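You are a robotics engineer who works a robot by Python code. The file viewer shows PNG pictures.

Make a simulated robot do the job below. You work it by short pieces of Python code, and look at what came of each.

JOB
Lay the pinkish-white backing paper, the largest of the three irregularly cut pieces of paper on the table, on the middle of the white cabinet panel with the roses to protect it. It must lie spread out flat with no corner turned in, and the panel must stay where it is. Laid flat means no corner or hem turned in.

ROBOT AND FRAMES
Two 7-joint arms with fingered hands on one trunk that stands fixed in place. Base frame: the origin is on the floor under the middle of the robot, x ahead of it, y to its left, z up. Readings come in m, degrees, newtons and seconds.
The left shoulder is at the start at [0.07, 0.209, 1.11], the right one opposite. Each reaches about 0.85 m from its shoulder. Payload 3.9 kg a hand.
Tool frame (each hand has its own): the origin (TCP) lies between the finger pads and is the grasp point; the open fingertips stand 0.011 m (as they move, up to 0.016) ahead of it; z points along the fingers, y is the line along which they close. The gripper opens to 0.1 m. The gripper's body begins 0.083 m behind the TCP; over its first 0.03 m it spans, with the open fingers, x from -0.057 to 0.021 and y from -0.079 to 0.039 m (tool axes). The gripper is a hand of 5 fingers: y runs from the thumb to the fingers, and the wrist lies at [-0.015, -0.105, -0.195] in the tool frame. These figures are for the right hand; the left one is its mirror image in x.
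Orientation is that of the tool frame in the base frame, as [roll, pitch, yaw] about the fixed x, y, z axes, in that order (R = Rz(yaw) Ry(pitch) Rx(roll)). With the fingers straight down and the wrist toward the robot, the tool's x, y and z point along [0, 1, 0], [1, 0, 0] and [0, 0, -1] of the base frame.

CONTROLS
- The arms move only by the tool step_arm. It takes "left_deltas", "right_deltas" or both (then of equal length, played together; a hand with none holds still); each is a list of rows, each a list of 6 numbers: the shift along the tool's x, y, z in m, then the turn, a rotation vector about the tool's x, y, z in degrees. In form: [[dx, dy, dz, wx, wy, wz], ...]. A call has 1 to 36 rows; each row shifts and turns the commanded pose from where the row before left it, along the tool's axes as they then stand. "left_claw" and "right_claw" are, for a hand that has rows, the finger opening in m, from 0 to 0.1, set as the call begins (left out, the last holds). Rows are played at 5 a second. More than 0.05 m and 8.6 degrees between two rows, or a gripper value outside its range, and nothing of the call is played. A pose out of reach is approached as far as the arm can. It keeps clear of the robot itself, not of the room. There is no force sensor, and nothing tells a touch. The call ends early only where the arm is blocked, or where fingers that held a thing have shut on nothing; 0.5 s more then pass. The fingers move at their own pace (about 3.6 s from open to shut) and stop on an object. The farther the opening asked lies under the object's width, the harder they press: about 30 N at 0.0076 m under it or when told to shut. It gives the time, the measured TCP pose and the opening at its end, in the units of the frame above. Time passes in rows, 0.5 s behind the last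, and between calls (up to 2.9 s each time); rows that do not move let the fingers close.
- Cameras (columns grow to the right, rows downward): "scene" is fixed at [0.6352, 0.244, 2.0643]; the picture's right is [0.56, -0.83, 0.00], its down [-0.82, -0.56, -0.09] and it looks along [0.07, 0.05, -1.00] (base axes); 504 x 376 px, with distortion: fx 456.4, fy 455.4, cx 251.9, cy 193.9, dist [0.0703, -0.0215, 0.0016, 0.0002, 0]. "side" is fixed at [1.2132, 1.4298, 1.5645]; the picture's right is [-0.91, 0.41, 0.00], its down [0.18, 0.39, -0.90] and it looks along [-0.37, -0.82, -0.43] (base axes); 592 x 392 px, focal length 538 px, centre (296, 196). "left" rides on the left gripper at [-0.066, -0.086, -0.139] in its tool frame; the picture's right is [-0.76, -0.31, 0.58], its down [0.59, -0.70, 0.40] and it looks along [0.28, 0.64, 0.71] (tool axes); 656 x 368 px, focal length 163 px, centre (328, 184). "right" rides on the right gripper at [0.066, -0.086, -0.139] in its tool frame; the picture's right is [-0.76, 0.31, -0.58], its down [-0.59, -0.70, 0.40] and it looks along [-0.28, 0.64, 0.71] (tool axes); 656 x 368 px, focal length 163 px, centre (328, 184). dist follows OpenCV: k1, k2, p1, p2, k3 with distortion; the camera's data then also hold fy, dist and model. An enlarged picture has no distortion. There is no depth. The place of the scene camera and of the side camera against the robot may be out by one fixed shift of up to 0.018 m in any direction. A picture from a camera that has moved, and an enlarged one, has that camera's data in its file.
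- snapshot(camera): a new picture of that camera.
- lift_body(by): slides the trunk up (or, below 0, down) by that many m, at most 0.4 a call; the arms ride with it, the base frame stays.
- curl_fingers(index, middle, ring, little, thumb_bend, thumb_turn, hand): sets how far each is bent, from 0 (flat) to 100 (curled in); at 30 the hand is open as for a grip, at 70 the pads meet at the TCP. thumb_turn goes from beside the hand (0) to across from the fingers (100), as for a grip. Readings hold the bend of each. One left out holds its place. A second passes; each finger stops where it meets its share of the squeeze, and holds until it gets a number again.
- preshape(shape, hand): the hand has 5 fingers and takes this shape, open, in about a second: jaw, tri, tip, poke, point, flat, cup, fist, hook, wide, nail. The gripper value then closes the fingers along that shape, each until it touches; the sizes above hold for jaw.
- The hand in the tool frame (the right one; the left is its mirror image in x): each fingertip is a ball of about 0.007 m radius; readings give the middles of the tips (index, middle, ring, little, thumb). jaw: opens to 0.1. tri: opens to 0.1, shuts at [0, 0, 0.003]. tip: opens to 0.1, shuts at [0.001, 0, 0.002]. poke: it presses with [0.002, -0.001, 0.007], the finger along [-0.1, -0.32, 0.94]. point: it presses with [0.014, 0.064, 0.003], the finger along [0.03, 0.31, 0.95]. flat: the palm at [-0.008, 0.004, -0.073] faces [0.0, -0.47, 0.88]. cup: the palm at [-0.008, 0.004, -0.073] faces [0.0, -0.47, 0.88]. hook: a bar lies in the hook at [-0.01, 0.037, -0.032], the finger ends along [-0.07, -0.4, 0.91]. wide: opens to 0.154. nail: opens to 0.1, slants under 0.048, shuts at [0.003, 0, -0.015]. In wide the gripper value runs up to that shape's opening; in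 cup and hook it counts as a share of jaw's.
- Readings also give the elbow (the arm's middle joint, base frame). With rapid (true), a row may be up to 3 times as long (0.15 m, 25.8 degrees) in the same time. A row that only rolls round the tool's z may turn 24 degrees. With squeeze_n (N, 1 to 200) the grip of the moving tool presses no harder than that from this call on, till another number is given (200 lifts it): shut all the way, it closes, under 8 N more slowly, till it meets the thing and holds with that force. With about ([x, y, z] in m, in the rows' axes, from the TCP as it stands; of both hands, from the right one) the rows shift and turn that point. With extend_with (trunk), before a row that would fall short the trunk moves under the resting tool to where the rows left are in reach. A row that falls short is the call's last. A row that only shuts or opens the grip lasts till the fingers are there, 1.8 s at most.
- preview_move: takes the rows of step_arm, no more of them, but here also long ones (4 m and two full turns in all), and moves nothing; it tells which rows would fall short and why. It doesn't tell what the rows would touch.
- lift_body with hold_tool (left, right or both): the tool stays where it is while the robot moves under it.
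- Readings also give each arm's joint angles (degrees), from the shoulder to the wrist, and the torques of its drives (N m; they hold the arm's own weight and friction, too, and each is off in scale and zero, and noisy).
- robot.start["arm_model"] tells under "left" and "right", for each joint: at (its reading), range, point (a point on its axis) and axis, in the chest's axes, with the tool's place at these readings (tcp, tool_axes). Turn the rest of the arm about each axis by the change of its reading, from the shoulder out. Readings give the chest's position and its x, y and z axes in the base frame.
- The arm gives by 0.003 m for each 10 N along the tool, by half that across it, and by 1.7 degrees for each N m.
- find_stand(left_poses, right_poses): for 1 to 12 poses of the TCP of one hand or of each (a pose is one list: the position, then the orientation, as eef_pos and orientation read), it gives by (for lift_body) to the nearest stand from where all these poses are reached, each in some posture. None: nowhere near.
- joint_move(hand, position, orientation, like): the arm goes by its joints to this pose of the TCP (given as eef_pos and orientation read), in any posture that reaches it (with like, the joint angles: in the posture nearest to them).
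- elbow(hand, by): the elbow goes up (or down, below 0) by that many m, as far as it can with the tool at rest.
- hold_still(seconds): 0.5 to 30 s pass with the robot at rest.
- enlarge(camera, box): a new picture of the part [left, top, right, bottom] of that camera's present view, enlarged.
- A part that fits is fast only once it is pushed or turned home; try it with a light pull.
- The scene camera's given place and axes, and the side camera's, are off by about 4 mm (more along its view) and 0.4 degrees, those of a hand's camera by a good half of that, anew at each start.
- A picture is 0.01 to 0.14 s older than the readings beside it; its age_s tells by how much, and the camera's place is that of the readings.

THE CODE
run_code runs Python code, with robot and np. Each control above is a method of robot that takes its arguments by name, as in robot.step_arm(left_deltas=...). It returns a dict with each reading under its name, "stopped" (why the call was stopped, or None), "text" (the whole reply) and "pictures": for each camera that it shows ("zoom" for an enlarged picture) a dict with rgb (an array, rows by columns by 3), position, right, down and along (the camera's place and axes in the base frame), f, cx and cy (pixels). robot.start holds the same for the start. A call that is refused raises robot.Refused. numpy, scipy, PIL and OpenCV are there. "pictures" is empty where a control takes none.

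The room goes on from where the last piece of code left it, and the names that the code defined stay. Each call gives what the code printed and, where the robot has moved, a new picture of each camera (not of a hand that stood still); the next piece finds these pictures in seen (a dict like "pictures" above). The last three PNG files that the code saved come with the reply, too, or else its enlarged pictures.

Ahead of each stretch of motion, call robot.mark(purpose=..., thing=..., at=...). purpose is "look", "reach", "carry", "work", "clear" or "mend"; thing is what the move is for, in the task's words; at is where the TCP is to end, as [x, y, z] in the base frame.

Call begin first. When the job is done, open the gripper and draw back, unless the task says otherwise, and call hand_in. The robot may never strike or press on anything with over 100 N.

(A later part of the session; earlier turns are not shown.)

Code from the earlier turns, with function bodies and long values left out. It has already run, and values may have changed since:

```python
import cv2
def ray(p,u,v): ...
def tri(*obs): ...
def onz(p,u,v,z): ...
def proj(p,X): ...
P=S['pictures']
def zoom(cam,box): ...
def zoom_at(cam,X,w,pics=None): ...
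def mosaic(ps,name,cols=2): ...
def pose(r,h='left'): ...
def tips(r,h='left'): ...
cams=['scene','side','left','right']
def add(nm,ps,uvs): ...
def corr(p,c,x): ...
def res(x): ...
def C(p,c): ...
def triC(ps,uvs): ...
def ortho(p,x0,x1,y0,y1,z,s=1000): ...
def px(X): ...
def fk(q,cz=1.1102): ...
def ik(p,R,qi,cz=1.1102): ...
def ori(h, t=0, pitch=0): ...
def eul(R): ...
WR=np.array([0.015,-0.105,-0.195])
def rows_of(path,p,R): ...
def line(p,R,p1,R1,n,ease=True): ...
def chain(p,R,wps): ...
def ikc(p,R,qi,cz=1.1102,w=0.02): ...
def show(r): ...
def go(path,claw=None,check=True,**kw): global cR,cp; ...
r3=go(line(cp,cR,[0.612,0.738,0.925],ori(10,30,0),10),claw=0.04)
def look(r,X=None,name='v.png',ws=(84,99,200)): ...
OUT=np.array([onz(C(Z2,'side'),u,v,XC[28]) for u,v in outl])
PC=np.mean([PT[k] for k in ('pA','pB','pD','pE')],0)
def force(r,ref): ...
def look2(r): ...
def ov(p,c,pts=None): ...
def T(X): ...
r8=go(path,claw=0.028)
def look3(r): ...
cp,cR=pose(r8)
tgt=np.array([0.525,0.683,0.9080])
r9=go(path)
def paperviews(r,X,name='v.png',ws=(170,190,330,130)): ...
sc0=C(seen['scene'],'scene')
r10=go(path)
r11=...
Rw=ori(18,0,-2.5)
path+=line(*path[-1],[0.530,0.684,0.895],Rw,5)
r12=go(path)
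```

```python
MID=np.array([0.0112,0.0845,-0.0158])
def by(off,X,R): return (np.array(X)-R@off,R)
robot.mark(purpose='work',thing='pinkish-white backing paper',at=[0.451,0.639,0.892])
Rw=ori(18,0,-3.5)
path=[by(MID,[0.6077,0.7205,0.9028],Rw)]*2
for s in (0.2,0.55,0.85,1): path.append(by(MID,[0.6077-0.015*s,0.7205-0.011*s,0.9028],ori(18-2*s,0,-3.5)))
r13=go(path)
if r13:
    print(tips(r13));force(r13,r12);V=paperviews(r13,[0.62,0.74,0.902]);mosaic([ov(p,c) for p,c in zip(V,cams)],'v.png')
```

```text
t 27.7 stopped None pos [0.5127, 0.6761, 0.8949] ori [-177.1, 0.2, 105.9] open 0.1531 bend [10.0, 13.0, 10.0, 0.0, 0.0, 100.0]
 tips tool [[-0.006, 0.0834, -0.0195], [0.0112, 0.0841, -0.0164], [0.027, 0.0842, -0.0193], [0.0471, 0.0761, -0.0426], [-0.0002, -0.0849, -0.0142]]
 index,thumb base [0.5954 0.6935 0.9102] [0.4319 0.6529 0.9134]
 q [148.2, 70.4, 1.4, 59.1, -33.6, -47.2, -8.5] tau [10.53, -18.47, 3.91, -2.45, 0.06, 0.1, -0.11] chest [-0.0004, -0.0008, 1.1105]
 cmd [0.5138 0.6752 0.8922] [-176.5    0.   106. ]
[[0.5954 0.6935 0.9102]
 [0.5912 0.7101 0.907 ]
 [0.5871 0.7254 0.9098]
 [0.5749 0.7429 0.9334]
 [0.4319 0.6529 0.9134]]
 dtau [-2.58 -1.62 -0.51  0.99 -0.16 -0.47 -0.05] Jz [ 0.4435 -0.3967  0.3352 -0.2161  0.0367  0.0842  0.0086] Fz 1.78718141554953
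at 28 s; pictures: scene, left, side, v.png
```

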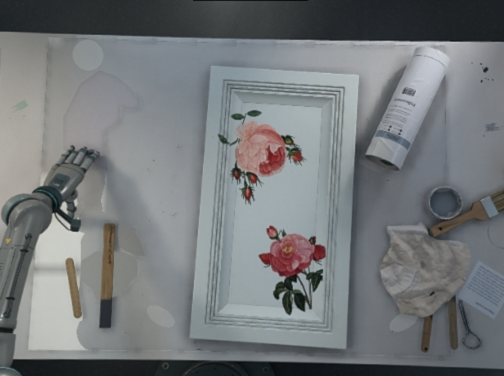

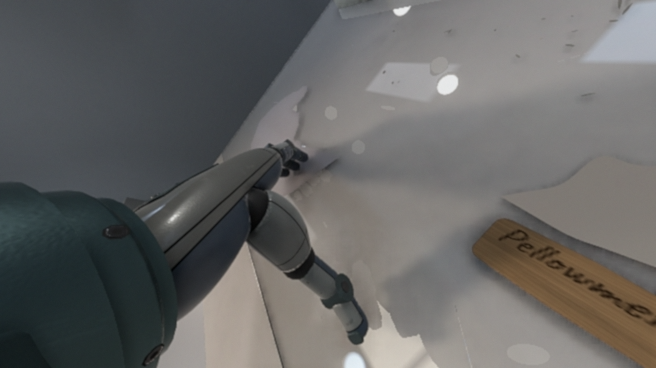

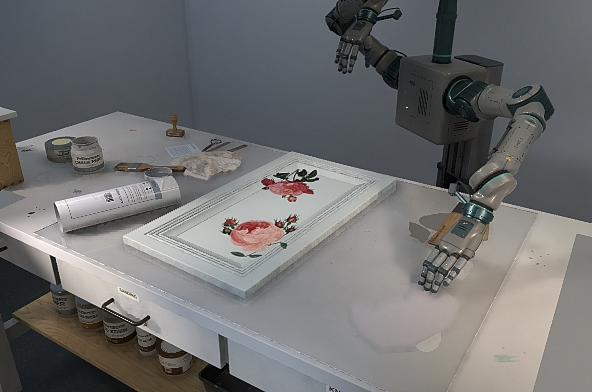

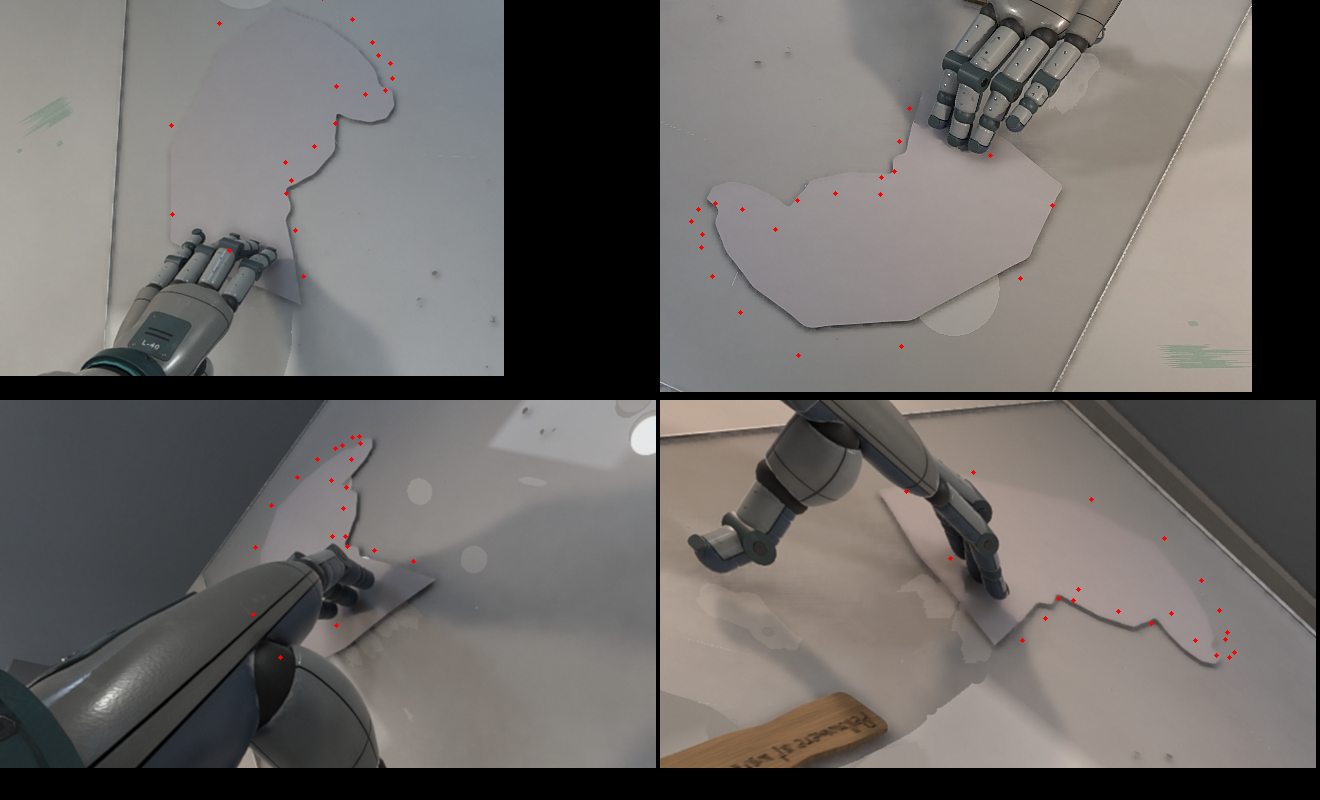

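```python
end=by(MID,[0.5315,0.6655,0.9030],ori(10,0,-3.5))
robot.mark(purpose='work',thing='pinkish-white backing paper',at=end[0].tolist())
path=line(cp,cR,*end,9)
r14=go(path)
if r14:
    print(tips(r14));V14=paperviews(r14,[0.59,0.70,0.902])
```

```text
t 29.7 stopped None pos [0.4492, 0.6413, 0.894] ori [-177.1, 0.1, 100.0] open 0.1531 bend [10.0, 13.0, 10.0, 0.0, 0.0, 100.0]
 tips tool [[-0.006, 0.0834, -0.0195], [0.0112, 0.0845, -0.0165], [0.027, 0.0842, -0.0193], [0.0471, 0.0761, -0.0426], [-0.0002, -0.0849, -0.0142]]
 index,thumb base [0.5332 0.6501 0.9093] [0.3664 0.6265 0.9125]
 q [170.3, 55.1, -38.0, 80.7, -1.8, -34.1, -37.3] tau [7.27, -19.34, 2.49, -2.97, 0.01, -0.36, -0.12] chest [-0.0006, -0.0008, 1.1106]
 cmd [0.4494 0.6397 0.8924] [-176.5    0.   100. ]
[[0.5332 0.6501 0.9093]
 [0.5312 0.6672 0.9062]
 [0.5283 0.6827 0.909 ]
 [0.518  0.7013 0.9326]
 [0.3664 0.6265 0.9125]]
at 30 s; pictures: scene, left, side, v.png
```

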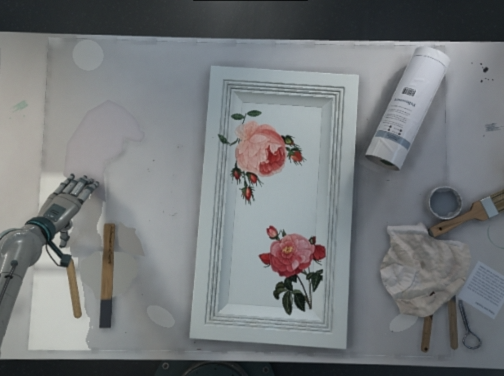

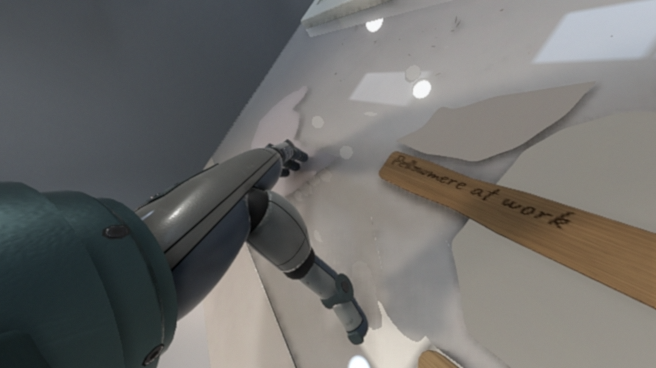

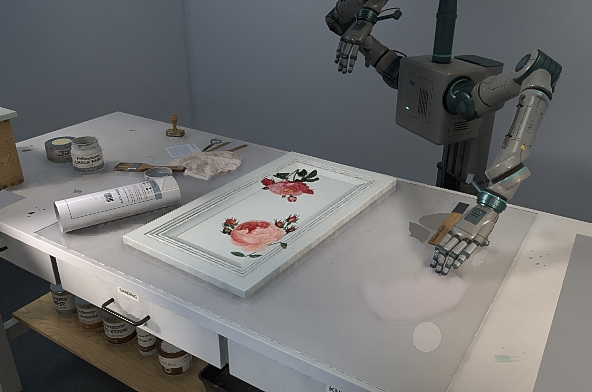

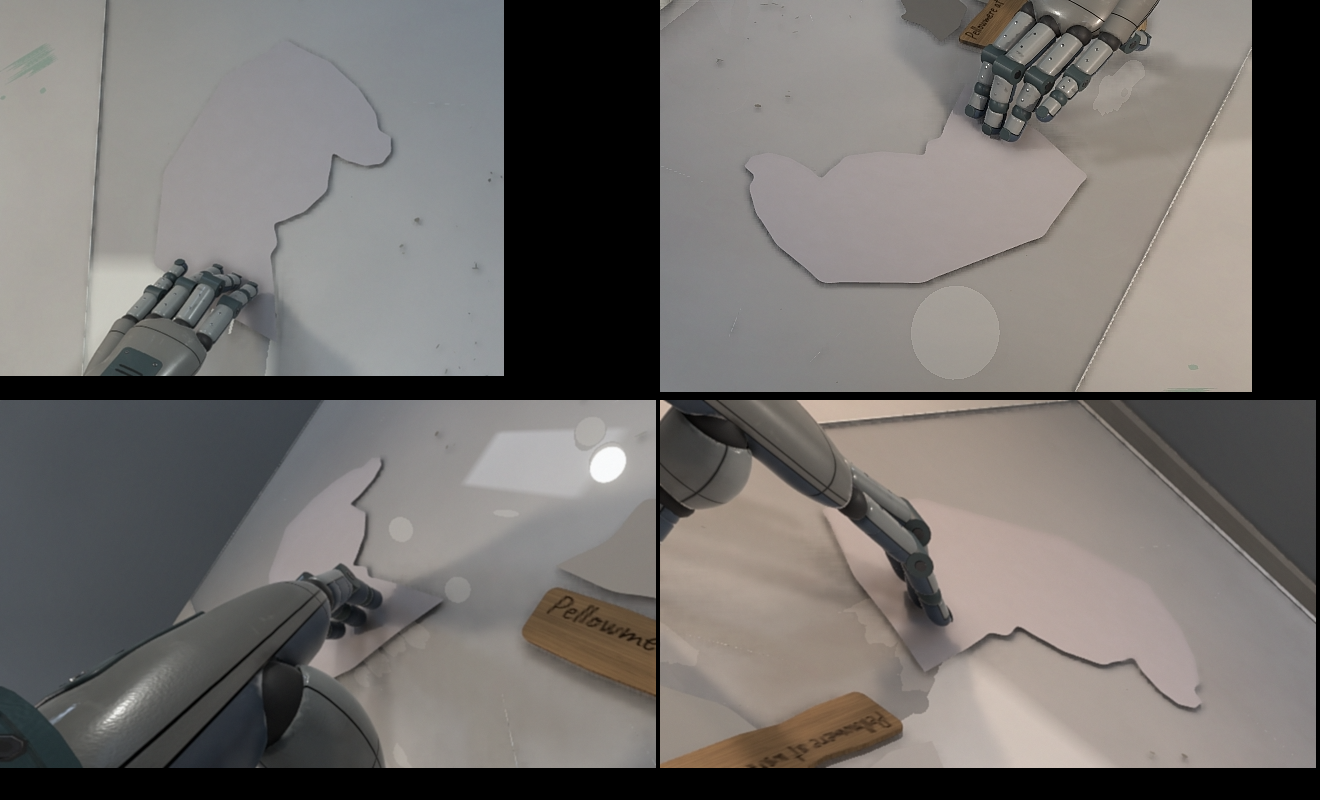

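```python
m=cv2.moments((OUT[:,:2]*1000).astype(np.float32));CEN=np.array([m['m10'],m['m01']])/m['m00']/1000
def fitpaper(p,c,d,z=0.9016):
    A=OUT[list(d)][:,:2];B=np.array([onz(C(p,c),*uv,z)[:2] for uv in d.values()])
    a,b=A-A.mean(0),B-B.mean(0)
    th=np.arctan2((a[:,0]*b[:,1]-a[:,1]*b[:,0]).sum(),(a*b).sum())
    R=np.array([[np.cos(th),-np.sin(th)],[np.sin(th),np.cos(th)]])
    f=lambda X:(X-A.mean(0))@R.T+B.mean(0)
    print('rot',np.degrees(th),'centre',f(CEN),'resid',np.linalg.norm(f(A)-B,axis=1))
    return np.c_[f(OUT[:,:2]),np.full(len(OUT),z)],f(CEN)
O2,c2=fitpaper(V14[1],'side',{2:(426,177),17:(266,154),14:(162,177),5:(165,282),3:(383,236)})
print(O2[:,:2])
for X,h in [([0.570,0.692,0.905],12),([0.566,0.69,0.908],14),([0.578,0.69,0.90],16)]:
    path=[(cp+[0,0,.012],cR)];path+=line(*path[-1],np.array(X)+[0,0,.015],ori(h,0,0),8);path+=line(*path[-1],X,ori(h,0,0),3)
    print(np.linalg.norm(np.array(X)+ori(h,0,0)@WR-[0.07,0.209,1.11]),robot.preview_move(left_deltas=rows_of(path,cp,cR))['text'])
```

```text
rot -7.350173140860908 centre [0.6171 0.7055] resid [0.0015 0.0015 0.0004 0.001  0.0008]
[[0.508  0.6077]
 [0.4992 0.6758]
 [0.5043 0.7348]
 [0.5731 0.7742]
 [0.6726 0.7805]
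 [0.7265 0.7557]
 [0.7329 0.7108]
 [0.7282 0.6778]
 [0.718  0.6524]
 [0.7095 0.6428]
 [0.7085 0.6294]
 [0.6977 0.6216]
 [0.685  0.6226]
 [0.6736 0.6363]
 [0.6685 0.6624]
 [0.639  0.6472]
 [0.6132 0.6538]
 [0.5895 0.6694]
 [0.5776 0.6569]
 [0.5654 0.656 ]
 [0.5406 0.6332]]
0.6179803415123102 every row is in reach
left fingertips at the last pose, as now bent (base frame): [[0.652, 0.703, 0.925], [0.649, 0.72, 0.921], [0.646, 0.736, 0.924], [0.634, 0.754, 0.948], [0.486, 0.675, 0.919]]
0.6112078500806492 every row is in reach
left fingertips at the last pose, as now bent (base frame): [[0.647, 0.704, 0.928], [0.644, 0.721, 0.924], [0.64, 0.736, 0.927], [0.628, 0.754, 0.951], [0.483, 0.67, 0.922]]
0.6165880033993233 every row is in reach
left fingertips at the last pose, as now bent (base frame): [[0.659, 0.707, 0.92], [0.655, 0.723, 0.916], [0.651, 0.739, 0.919], [0.637, 0.756, 0.943], [0.495, 0.667, 0.914]]
at 30 s; pictures: scene, side
```

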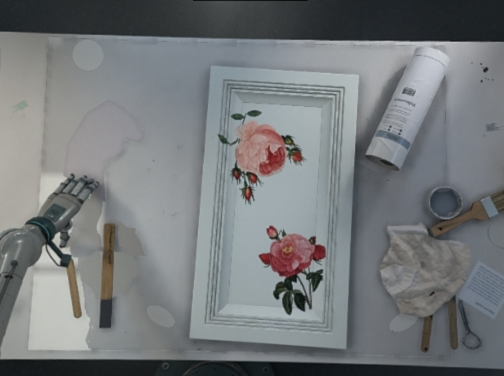

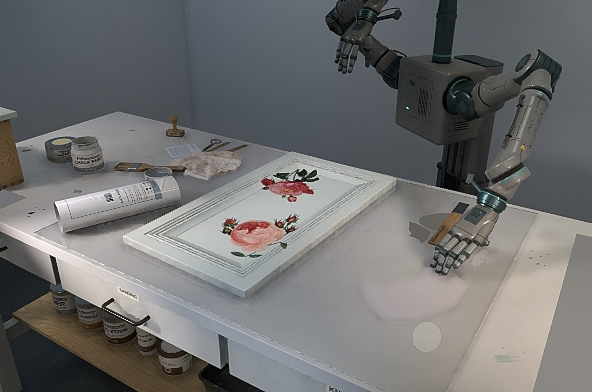

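```python
robot.mark(purpose='reach',thing='pinkish-white backing paper',at=[0.570,0.687,0.908])
path=[(cp+[0,0,.006],cR),(cp+[0.002,0.001,.018],cR)]
path+=line(*path[-1],[0.570,0.687,0.924],ori(12,0,0),9)
path+=line(*path[-1],[0.570,0.687,0.914],ori(12,0,0),3)
r15=go(path,claw=0.1)
if r15:
    print(tips(r15));tp=tips(r15)
    mosaic([zoom_at('side',tp[1]*.5+tp[4]*.5,99),zoom('left',[240,140,420,300]),zoom_at('right',tp[1],40),zoom_at('right',tp[4],40)],'v.png')
```

```text
t 32.8 stopped None pos [0.5698, 0.6861, 0.9154] ori [-179.9, 0.2, 101.8] open 0.1001 bend [30.0, 30.0, 30.0, 30.0, 27.0, 98.0]
 tips tool [[-0.0059, 0.0548, 0.0001], [0.011, 0.0568, 0.0039], [0.027, 0.0568, -0.0001], [0.0432, 0.0536, -0.0209], [-0.0001, -0.0582, 0.0031]]
 index,thumb base [0.6246 0.6915 0.9152] [0.5128 0.6741 0.9124]
 q [120.4, 54.0, -0.8, 35.0, 16.4, -53.6, -31.3] tau [16.28, -10.6, 1.46, -4.96, 0.37, 0.63, -0.1] chest [-0.0001, -0.0003, 1.1105]
 cmd [0.57  0.687 0.914] [180.   0. 102.]
[[0.6246 0.6915 0.9152]
 [0.6231 0.7085 0.9114]
 [0.6199 0.7241 0.9153]
 [0.6135 0.7394 0.9361]
 [0.5128 0.6741 0.9124]]
at 33 s; pictures: scene, left, side, v.png
```

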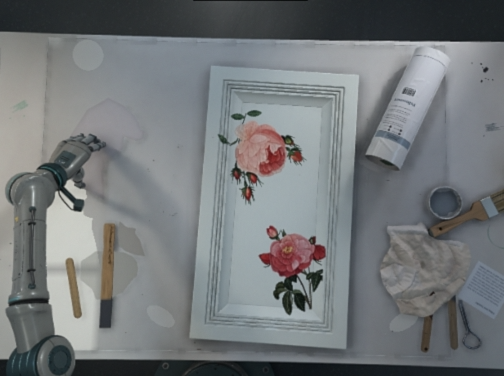

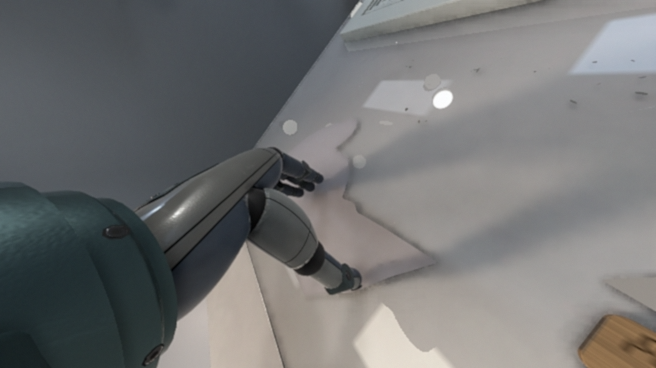

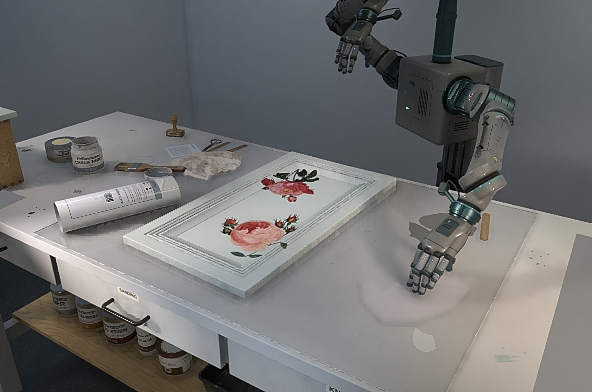

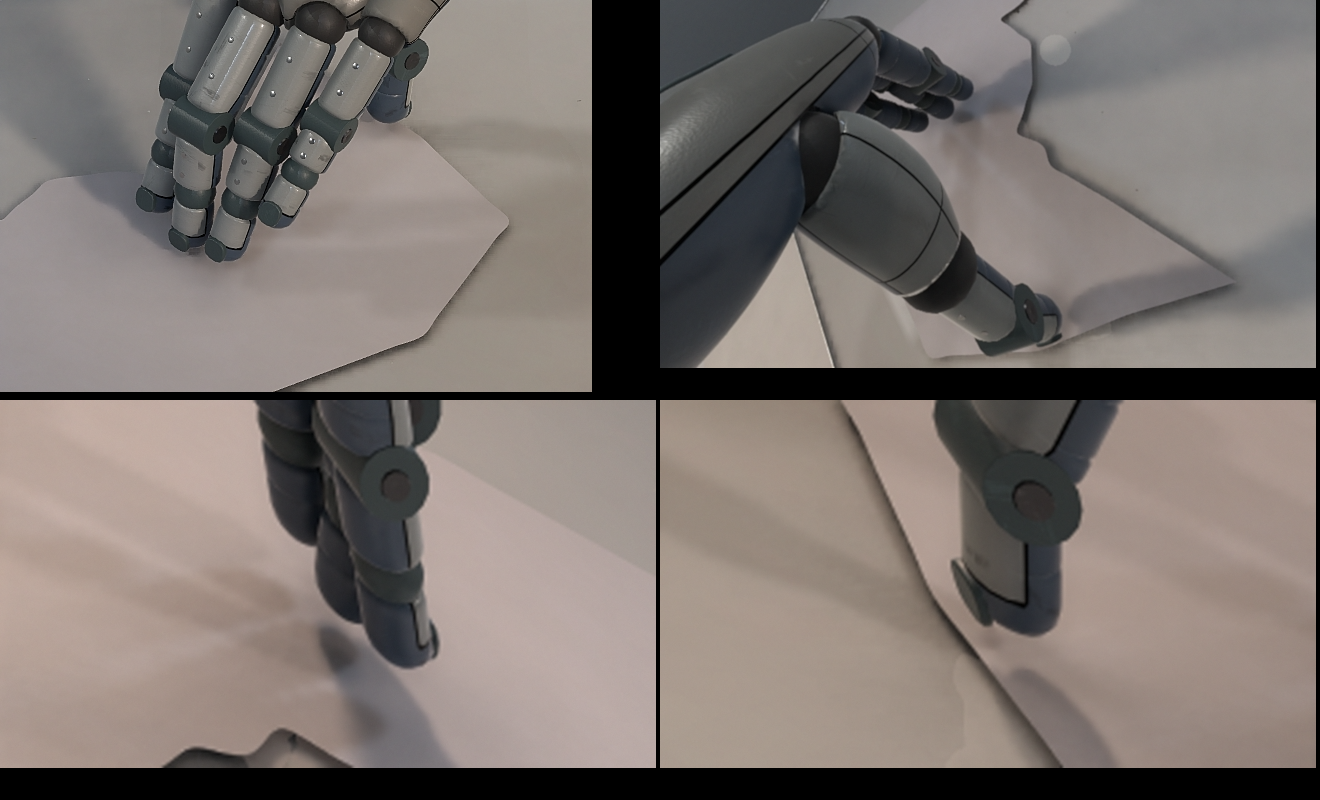

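```python
r16=go(line(cp,cR,[0.570,0.687,0.9066],ori(12,0,-0.8),3))
print(tips(r16)[[1,4]]);force(r16,r15)
hd=np.array([np.cos(np.radians(12)),np.sin(np.radians(12)),0])
def pinch_pose(o):
    ym=o/2+0.007;zm=0.0087-0.0047*((ym-0.029)/0.028)**2;sep=o+0.015
    pit=np.degrees((zm-0.003-0.002)/sep)-0.5
    X=np.array([0.570,0.687,0.9066])-hd*(0.1-o)/2*0.9;X[2]+=(zm-0.004)/2
    return X,ori(12,0,pit)
robot.mark(purpose='reach',thing='pinkish-white backing paper',at=pinch_pose(0.05)[0].tolist())
r17=go([pinch_pose(o) for o in np.linspace(0.1,0.05,9)[1:]],claw=0.05)
if r17:
    print(tips(r17));tp=tips(r17);V17=look2(r17)
```

```text
t 33.8 stopped None pos [0.5697, 0.6878, 0.9115] ori [-179.7, 0.0, 101.7] open 0.1 bend [30.0, 30.0, 30.0, 30.0, 27.0, 98.0]
 tips tool [[-0.0059, 0.0548, 0.0001], [0.011, 0.0568, 0.0039], [0.027, 0.0568, -0.0001], [0.0432, 0.0536, -0.0209], [-0.0001, -0.0582, 0.0031]]
 index,thumb base [0.6246 0.6931 0.9111] [0.5127 0.6759 0.9087]
 q [117.8, 53.7, 0.4, 32.9, 17.3, -54.4, -31.1] tau [14.47, -9.1, 0.92, -3.83, 0.13, 0.25, -0.11] chest [-0.0007, -0.001, 1.1106]
 cmd [0.57   0.687  0.9066] [-179.2    0.   102. ]
[[0.6231 0.7101 0.9073]
 [0.5127 0.6759 0.9087]]
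 dtau [-1.81  1.5  -0.54  1.13 -0.24 -0.38 -0.01] Jz [ 0.5009 -0.2232  0.153  -0.3738  0.0664  0.0761  0.009 ] Fz 3.777915757715992
t 35.8 stopped None pos [0.547, 0.683, 0.9112] ori [177.4, 0.0, 101.9] open 0.0147 bend [70.0, 67.0, 70.0, 70.0, 61.0, 100.0]
 tips tool [[-0.006, 0.0067, 0.0022], [0.0112, 0.0123, 0.0027], [0.0262, 0.0082, 0.0005], [0.0425, 0.0088, -0.0119], [-0.0018, -0.0132, 0.0004]]
 index,thumb base [0.5549 0.6785 0.9093] [0.5345 0.6785 0.9102]
 q [136.2, 57.4, -9.6, 50.8, 10.2, -42.7, -36.6] tau [12.54, -15.44, 2.07, -4.25, 0.15, 0.11, -0.05] chest [-0.0002, -0.0007, 1.1105]
 cmd [0.548  0.6823 0.9089] [177.3   0.  102. ]
[[0.5549 0.6785 0.9093]
 [0.5568 0.6965 0.9091]
 [0.5496 0.7103 0.9111]
 [0.5463 0.7263 0.9235]
 [0.5345 0.6785 0.9102]]
at 36 s; pictures: scene, left, side, v.png
```

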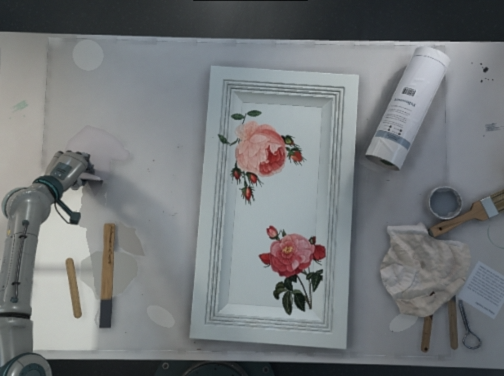

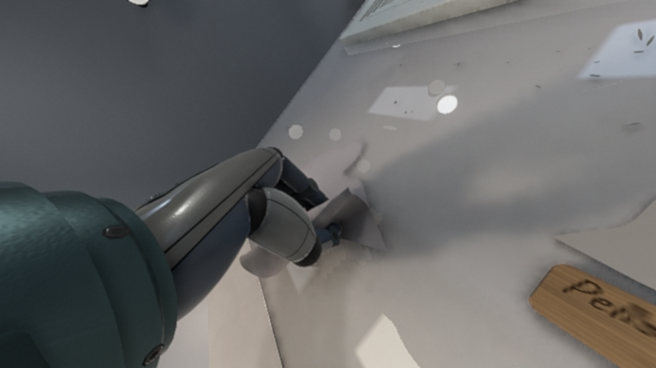

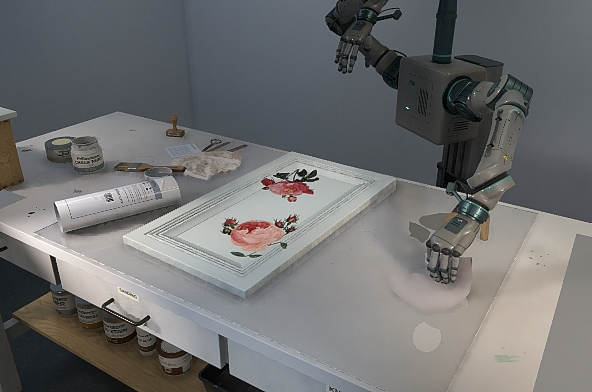

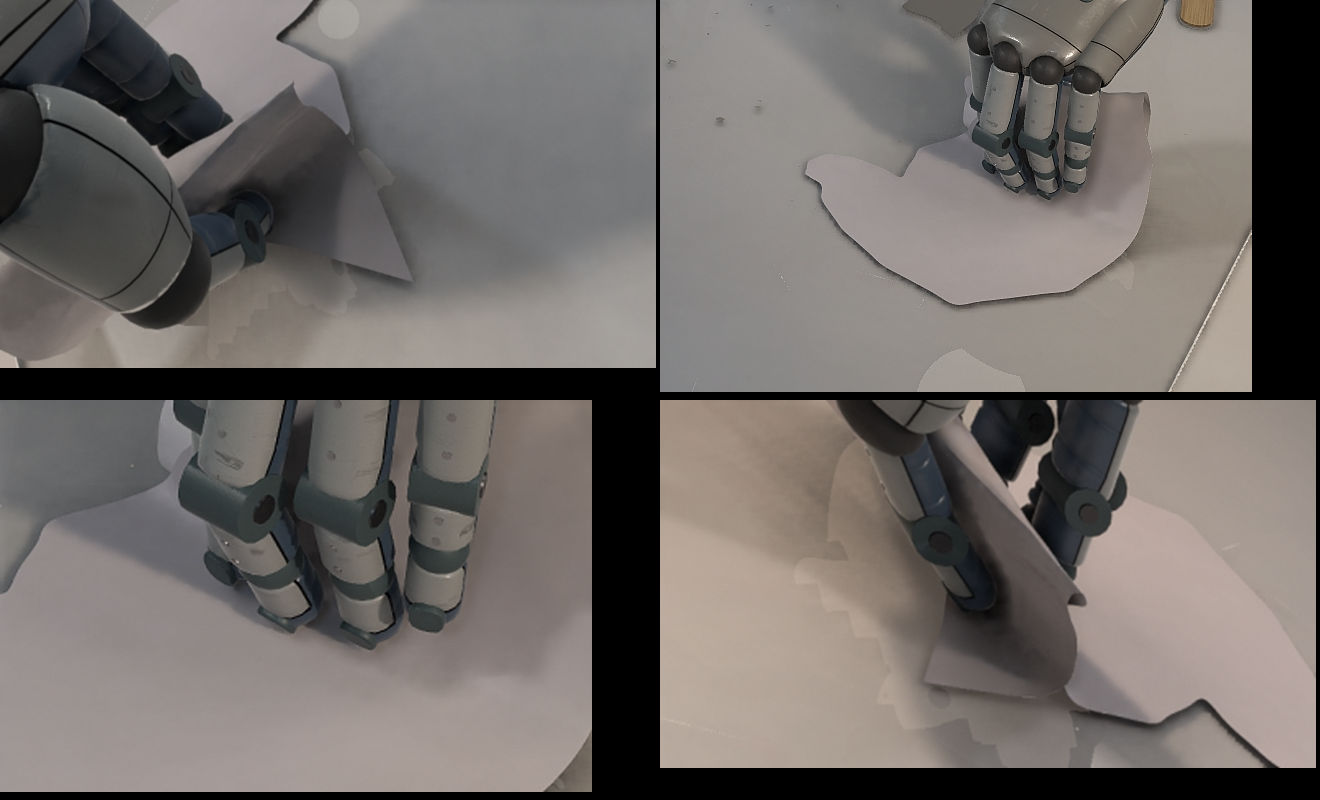

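```python
r18=go([(cp+[0,0,0.0003],cR),(cp+[0,0,0.0006],cR),(cp+[0,0,0.001],cR)],claw=0.0,check=False,squeeze_n=20)
print(tips(r18));V18=look2(r18)
```

```text
t 37.6 stopped None pos [0.5462, 0.6818, 0.9102] ori [177.4, 0.0, 101.9] open 0.002 bend [72.0, 72.0, 72.0, 73.0, 66.0, 100.0]
 tips tool [[-0.0049, 0.0047, 0.0004], [0.0111, 0.0028, 0.0024], [0.0274, 0.0006, 0.0011], [0.0431, 0.0022, -0.0127], [0.0002, -0.0086, 0.0007]]
 index,thumb base [0.5518 0.678  0.91  ] [0.5378 0.6802 0.9091]
 q [136.8, 57.3, -10.0, 51.2, 10.0, -42.6, -36.6] tau [13.17, -15.82, 2.34, -3.91, 0.25, 0.3, -0.07] chest [-0.0003, -0.0008, 1.1105]
 cmd [0.548  0.6823 0.9099] [177.3   0.  102. ]
[[0.5518 0.678  0.91  ]
 [0.5468 0.6933 0.9079]
 [0.5412 0.7087 0.9091]
 [0.5389 0.7243 0.923 ]
 [0.5378 0.6802 0.9091]]
at 38 s; pictures: scene, left, side, v.png
```

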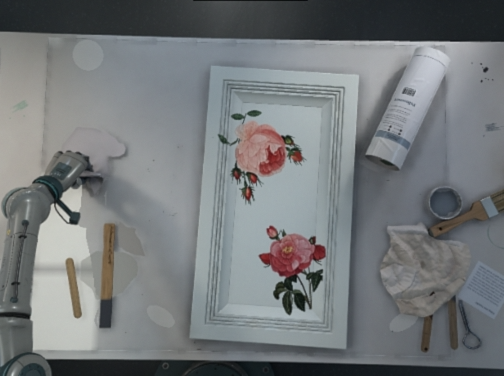

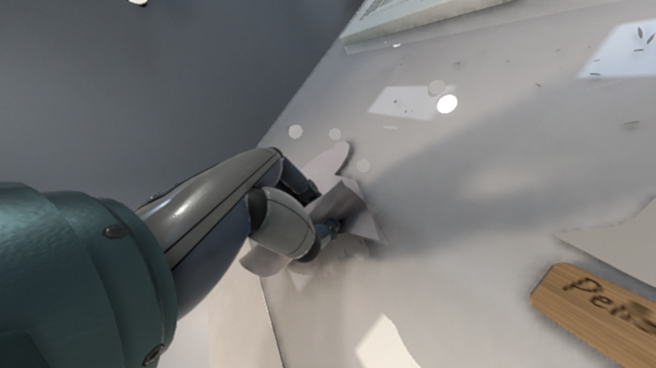

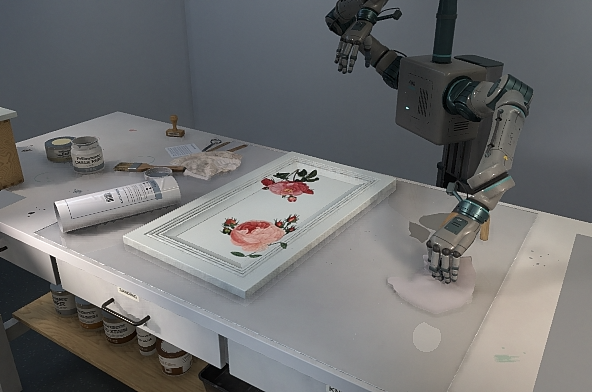

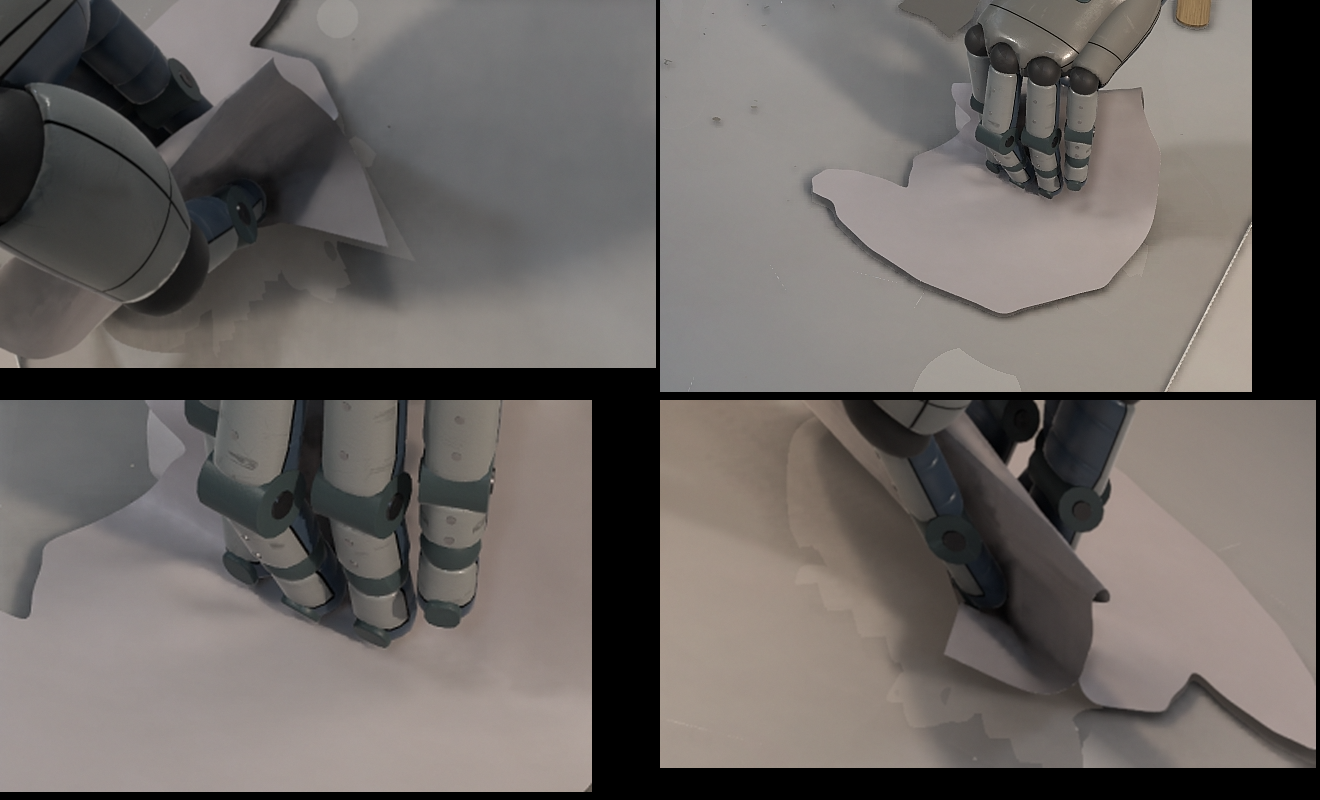

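```python
robot.mark(purpose='carry',thing='pinkish-white backing paper',at=[0.71,0.22,0.918])
path=[(cp+np.array(d),cR) for d in ([0,0,.003],[0,0,.010],[0,0,.021],[0.001,-0.002,.036],[0.002,-0.006,.053],[0.004,-0.012,.069],[0.007,-0.019,.081],[0.009,-0.025,.088],[0.010,-0.028,.090])]
r19=go(path)
if r19: V19=paperviews(r19,cp+[0.04,0,-0.02])
```

```text
t 40.1 stopped None pos [0.556, 0.657, 1.0012] ori [177.4, 0.0, 101.9] open 0.0024 bend [72.0, 72.0, 72.0, 73.0, 66.0, 100.0]
 tips tool [[-0.0049, 0.0047, 0.0004], [0.0099, 0.0027, 0.0014], [0.0274, 0.0006, 0.0011], [0.0431, 0.0022, -0.0127], [0.0002, -0.0086, 0.0007]]
 index,thumb base [0.5616 0.6532 1.001 ] [0.5476 0.6554 1.0001]
 q [149.5, 49.0, -18.1, 56.2, 8.9, -48.0, -26.9] tau [13.85, -17.42, 2.7, -5.21, 0.43, 0.48, -0.04] chest [-0.0001, -0.0005, 1.1105]
 cmd [0.558  0.6543 0.9999] [177.3   0.  102. ]
at 40 s; pictures: scene, left, side, v.png
```

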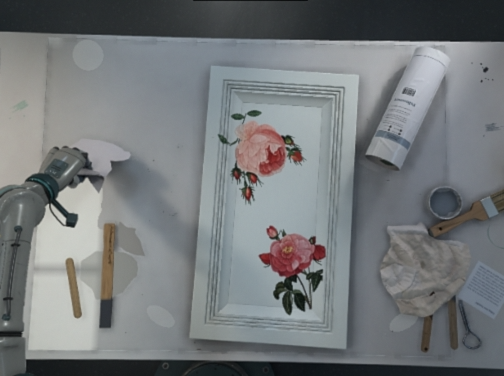

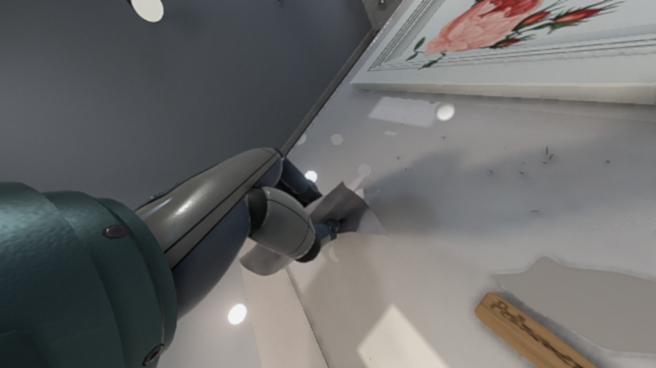

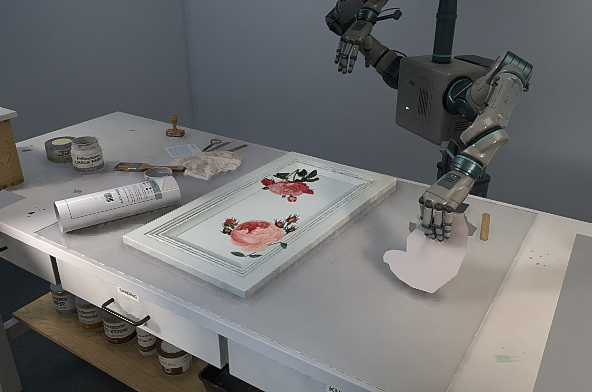

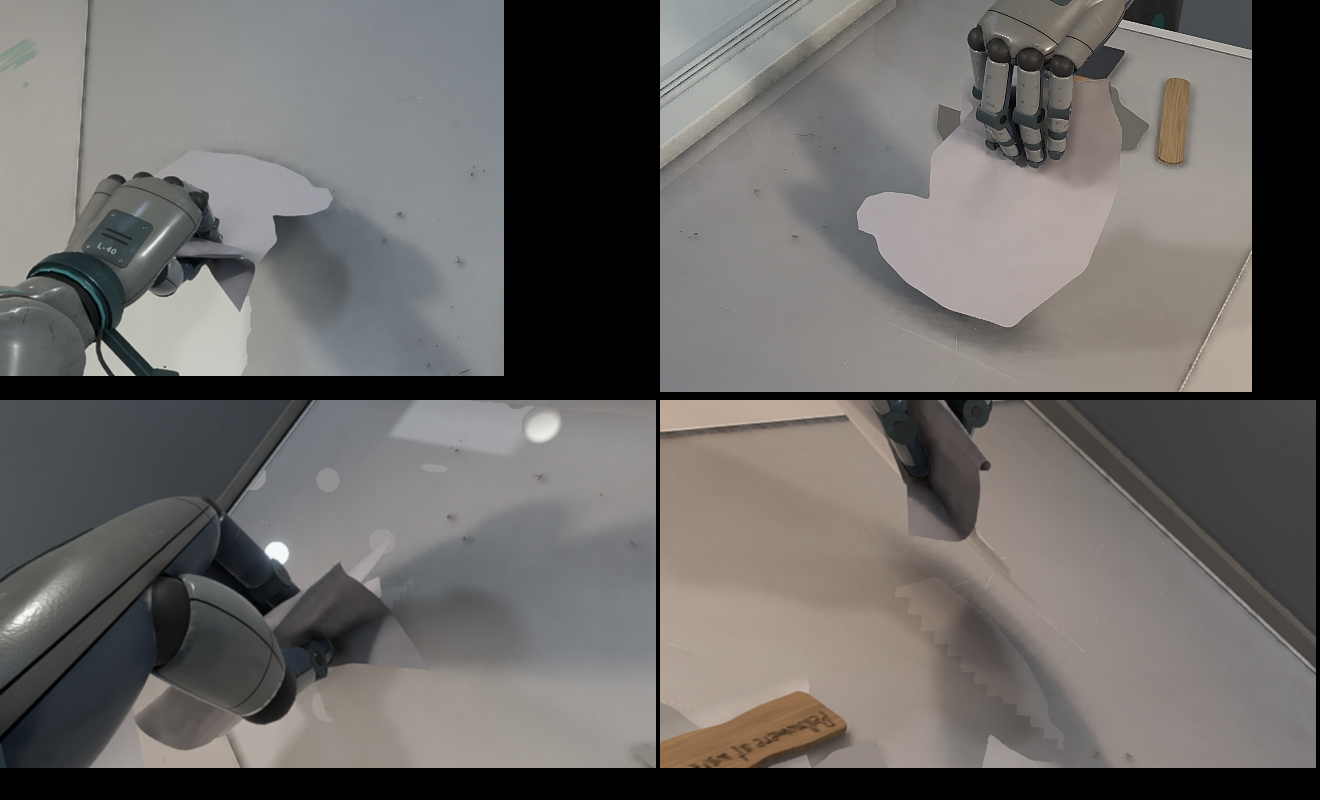

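```python
for nm,a,b in [('nose',(331,190),(198,231)),('far5',(192,150),(351,327)),('notch',(274,217),(270,198))]:
    print(nm,triC(V19,[a,b,None,None]))
print('before shutting:');fitpaper(V17[1],'side',{14:(244,176),5:(297,304),10:(146,175),4:(410,290)})
print('after shutting:');fitpaper(V18[1],'side',{14:(247,186),5:(341,313),10:(152,191),4:(444,286)},0.905)
for h in (36,42):
  for pit in (10,20):
    path=line(cp,cR,[0.73,0.235,1.01],ori(h,0,pit),16);path+=line(*path[-1],[0.715,0.22,0.92],ori(h,0,2),8)
    print(h,pit,robot.preview_move(left_deltas=rows_of(path,cp,cR))['text'].split('\n')[0])
print(r19['right_eef_pos'])
```

```text
nose (array([0.6458, 0.6206, 0.9318]), [0.0005567613201771097, 0.0005567613201772326])
far5 (array([0.6074, 0.7425, 0.9211]), [0.0005144377895361326, 0.0005144377895360186])
notch (array([0.6011, 0.638 , 0.9571]), [0.0004305005859645736, 0.00043050058596471853])
before shutting:
rot 4.1730361284000965 centre [0.5432 0.6912] resid [0.0017 0.0009 0.0016 0.0003]
after shutting:
rot 13.739934272891047 centre [0.5422 0.6939] resid [0.0001 0.0007 0.0005 0.0007]
36 10 every row is in reach
36 20 every row is in reach
42 10 every row is in reach
42 20 every row is in reach
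[0.3661, 0.0009, 1.1973]
at 40 s; pictures: scene, side
```

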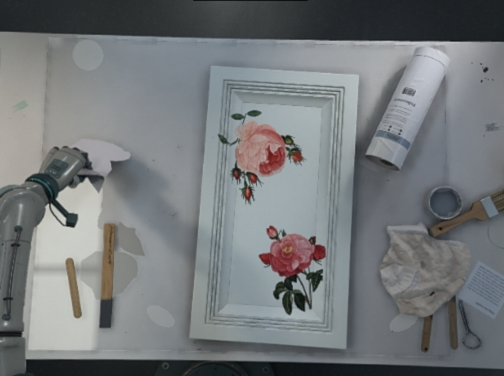

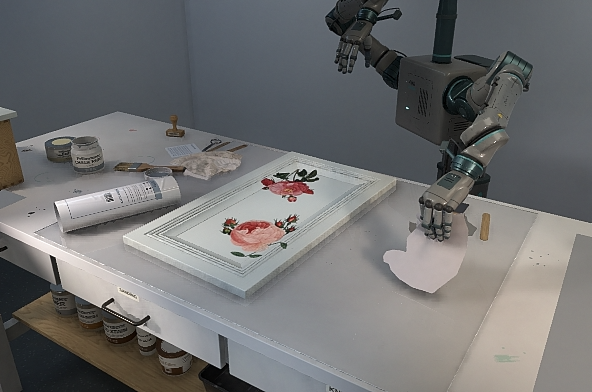

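```python
from scipy.interpolate import PchipInterpolator
fin=np.array([0.750,0.242,0.9185])
robot.mark(purpose='carry',thing='pinkish-white backing paper',at=fin.tolist())
K=np.array([[0,*cp,12,2.7],[2,0.562,0.643,1.008,12.5,6],[6,0.600,0.565,1.022,15,13],[13,0.705,0.375,1.022,22,16],[19,0.768,0.264,1.000,26,16],[23,0.769,0.2515,0.968,26,14],[28,0.755,0.2445,0.938,26,6],[30,0.752,0.243,0.933,26,4]])
f=PchipInterpolator(K[:,0],K[:,1:])
path=[(k[:3],ori(k[3],0,k[4])) for k in f(np.arange(1,31))]
r20=go(path)
if r20: V20=paperviews(r20,np.array([0.77,0.26,0.91]),ws=(170,130,330,110))
```

```text
t 47.2 stopped None pos [0.7493, 0.243, 0.936] ori [176.0, 0.0, 115.8] open 0.0023 bend [72.0, 72.0, 72.0, 73.0, 66.0, 100.0]
 tips tool [[-0.0049, 0.0047, 0.0004], [0.0099, 0.0027, 0.0014], [0.0274, 0.0006, 0.0011], [0.0431, 0.0022, -0.0127], [0.0002, -0.0086, 0.0007]]
 index,thumb base [0.7557 0.2406 0.9359] [0.7415 0.2395 0.9347]
 q [124.2, -8.2, -11.8, 62.2, -3.4, -31.1, 47.0] tau [23.38, 1.45, -2.42, -5.59, -0.23, 0.37, -0.1] chest [-0.0002, -0.0003, 1.1104]
 cmd [0.752 0.243 0.933] [176.   0. 116.]
at 47 s; pictures: scene, left, side, v.png
```

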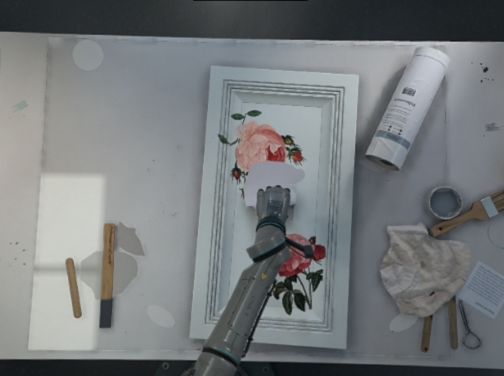

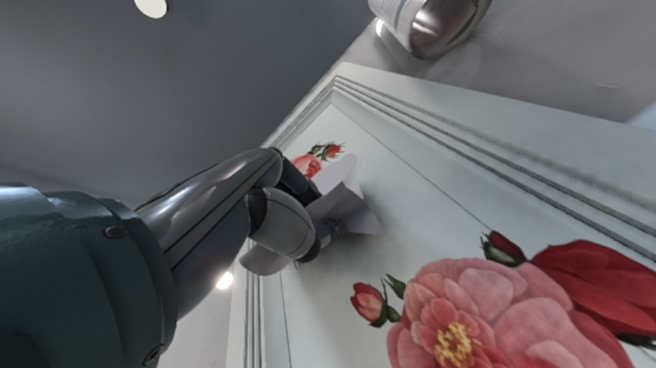

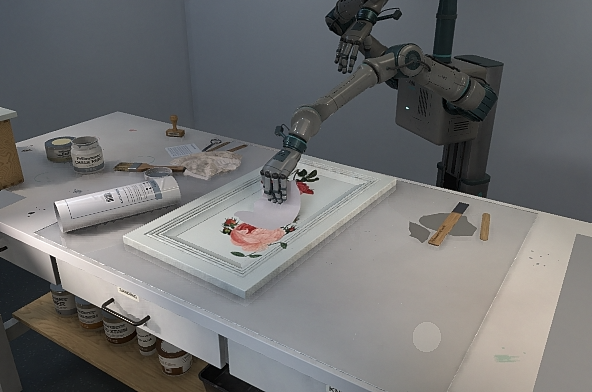

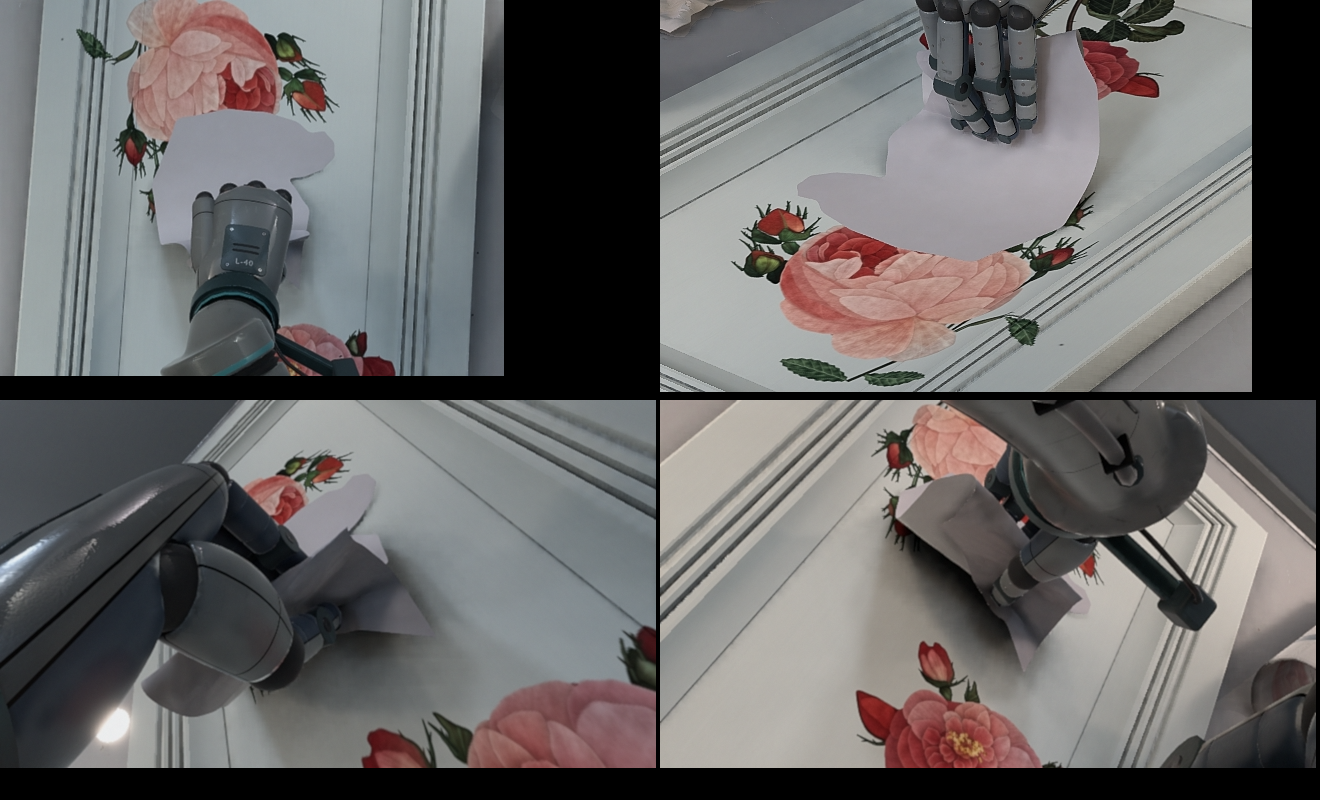

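```python
for nm,a,b in [('nose',(324,131),(138,194)),('far5',(179,119),(322,260)),('notch',(290,180),(226,175))]:
    print(nm,triC(V20,[a,b,None,None]))
fitpaper(V20[0],'scene',{10:(324,131),5:(179,119),14:(290,180)},0.909);print(PC)
```

```text
nose (array([0.8572, 0.2443, 0.9078]), [0.0002440826763380968, 0.00024408267633807532])
far5 (array([0.7927, 0.3549, 0.9075]), [0.0030745929215066567, 0.0030745929215065674])
notch (array([0.8047, 0.2452, 0.9094]), [0.0002415202054607225, 0.00024152020546105304])
rot 30.035066117714912 centre [0.7383 0.2482] resid [0.0012 0.0012 0.0003]
[0.7471 0.2479 0.92  ]
at 47 s; pictures: none, as the robot has not moved
```

```python
robot.mark(purpose='carry',thing='pinkish-white backing paper',at=[0.755,0.2455,0.9245])
r21=go(line(cp,cR,[0.755,0.2455,0.9245],ori(22,0,2.5),4))
if r21:
    robot.mark(purpose='clear',thing='pinkish-white backing paper',at=[0.732,0.235,0.925])
    path=[(cp,cR)]+line(cp,cR,[0.732,0.235,0.925],ori(22,0,2),14,False)
    r22=go(path,claw=0.09)
    if r22: print(tips(r22));V22=paperviews(r22,np.array([0.74,0.24,0.91]),ws=(190,150,400,130))
```

```text
t 48.4 stopped None pos [0.7535, 0.2449, 0.9264] ori [177.4, 0.3, 111.9] open 0.0023 bend [72.0, 72.0, 72.0, 73.0, 66.0, 100.0]
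 tips tool [[-0.0049, 0.0047, 0.0004], [0.0099, 0.0027, 0.0014], [0.0274, 0.0006, 0.0011], [0.0431, 0.0022, -0.0127], [0.0002, -0.0086, 0.0007]]
 index,thumb base [0.7597 0.2421 0.9262] [0.7455 0.2419 0.9253]
 q [122.8, -4.4, -8.5, 60.1, -4.2, -31.0, 41.1] tau [24.73, 0.97, -1.81, -5.24, -0.33, 0.6, -0.09] chest [-0.0001, -0.0005, 1.1104]
 cmd [0.755  0.2455 0.9245] [177.5   0.  112. ]
t 52.3 stopped None pos [0.7311, 0.2334, 0.9266] ori [177.7, -0.1, 112.0] open 0.0889 bend [34.0, 34.0, 34.0, 34.0, 35.0, 98.0]
 tips tool [[-0.0059, 0.0508, 0.0009], [0.0112, 0.0523, 0.0046], [0.0267, 0.0517, 0.0003], [0.0435, 0.0497, -0.019], [-0.0003, -0.0536, 0.0024]]
 index,thumb base [0.7804 0.247  0.9277] [0.6816 0.2131 0.9221]
 q [127.5, -7.0, -8.8, 68.5, -4.5, -27.7, 41.8] tau [23.53, 0.57, -2.35, -5.42, -0.25, 0.44, -0.06] chest [-0.0002, -0.0006, 1.1104]
 cmd [0.732 0.235 0.925] [178.   0. 112.]
[[0.7804 0.247  0.9277]
 [0.7755 0.2634 0.9241]
 [0.769  0.2775 0.9284]
 [0.7602 0.292  0.9477]
 [0.6816 0.2131 0.9221]]
at 52 s; pictures: scene, left, side, v.png
```

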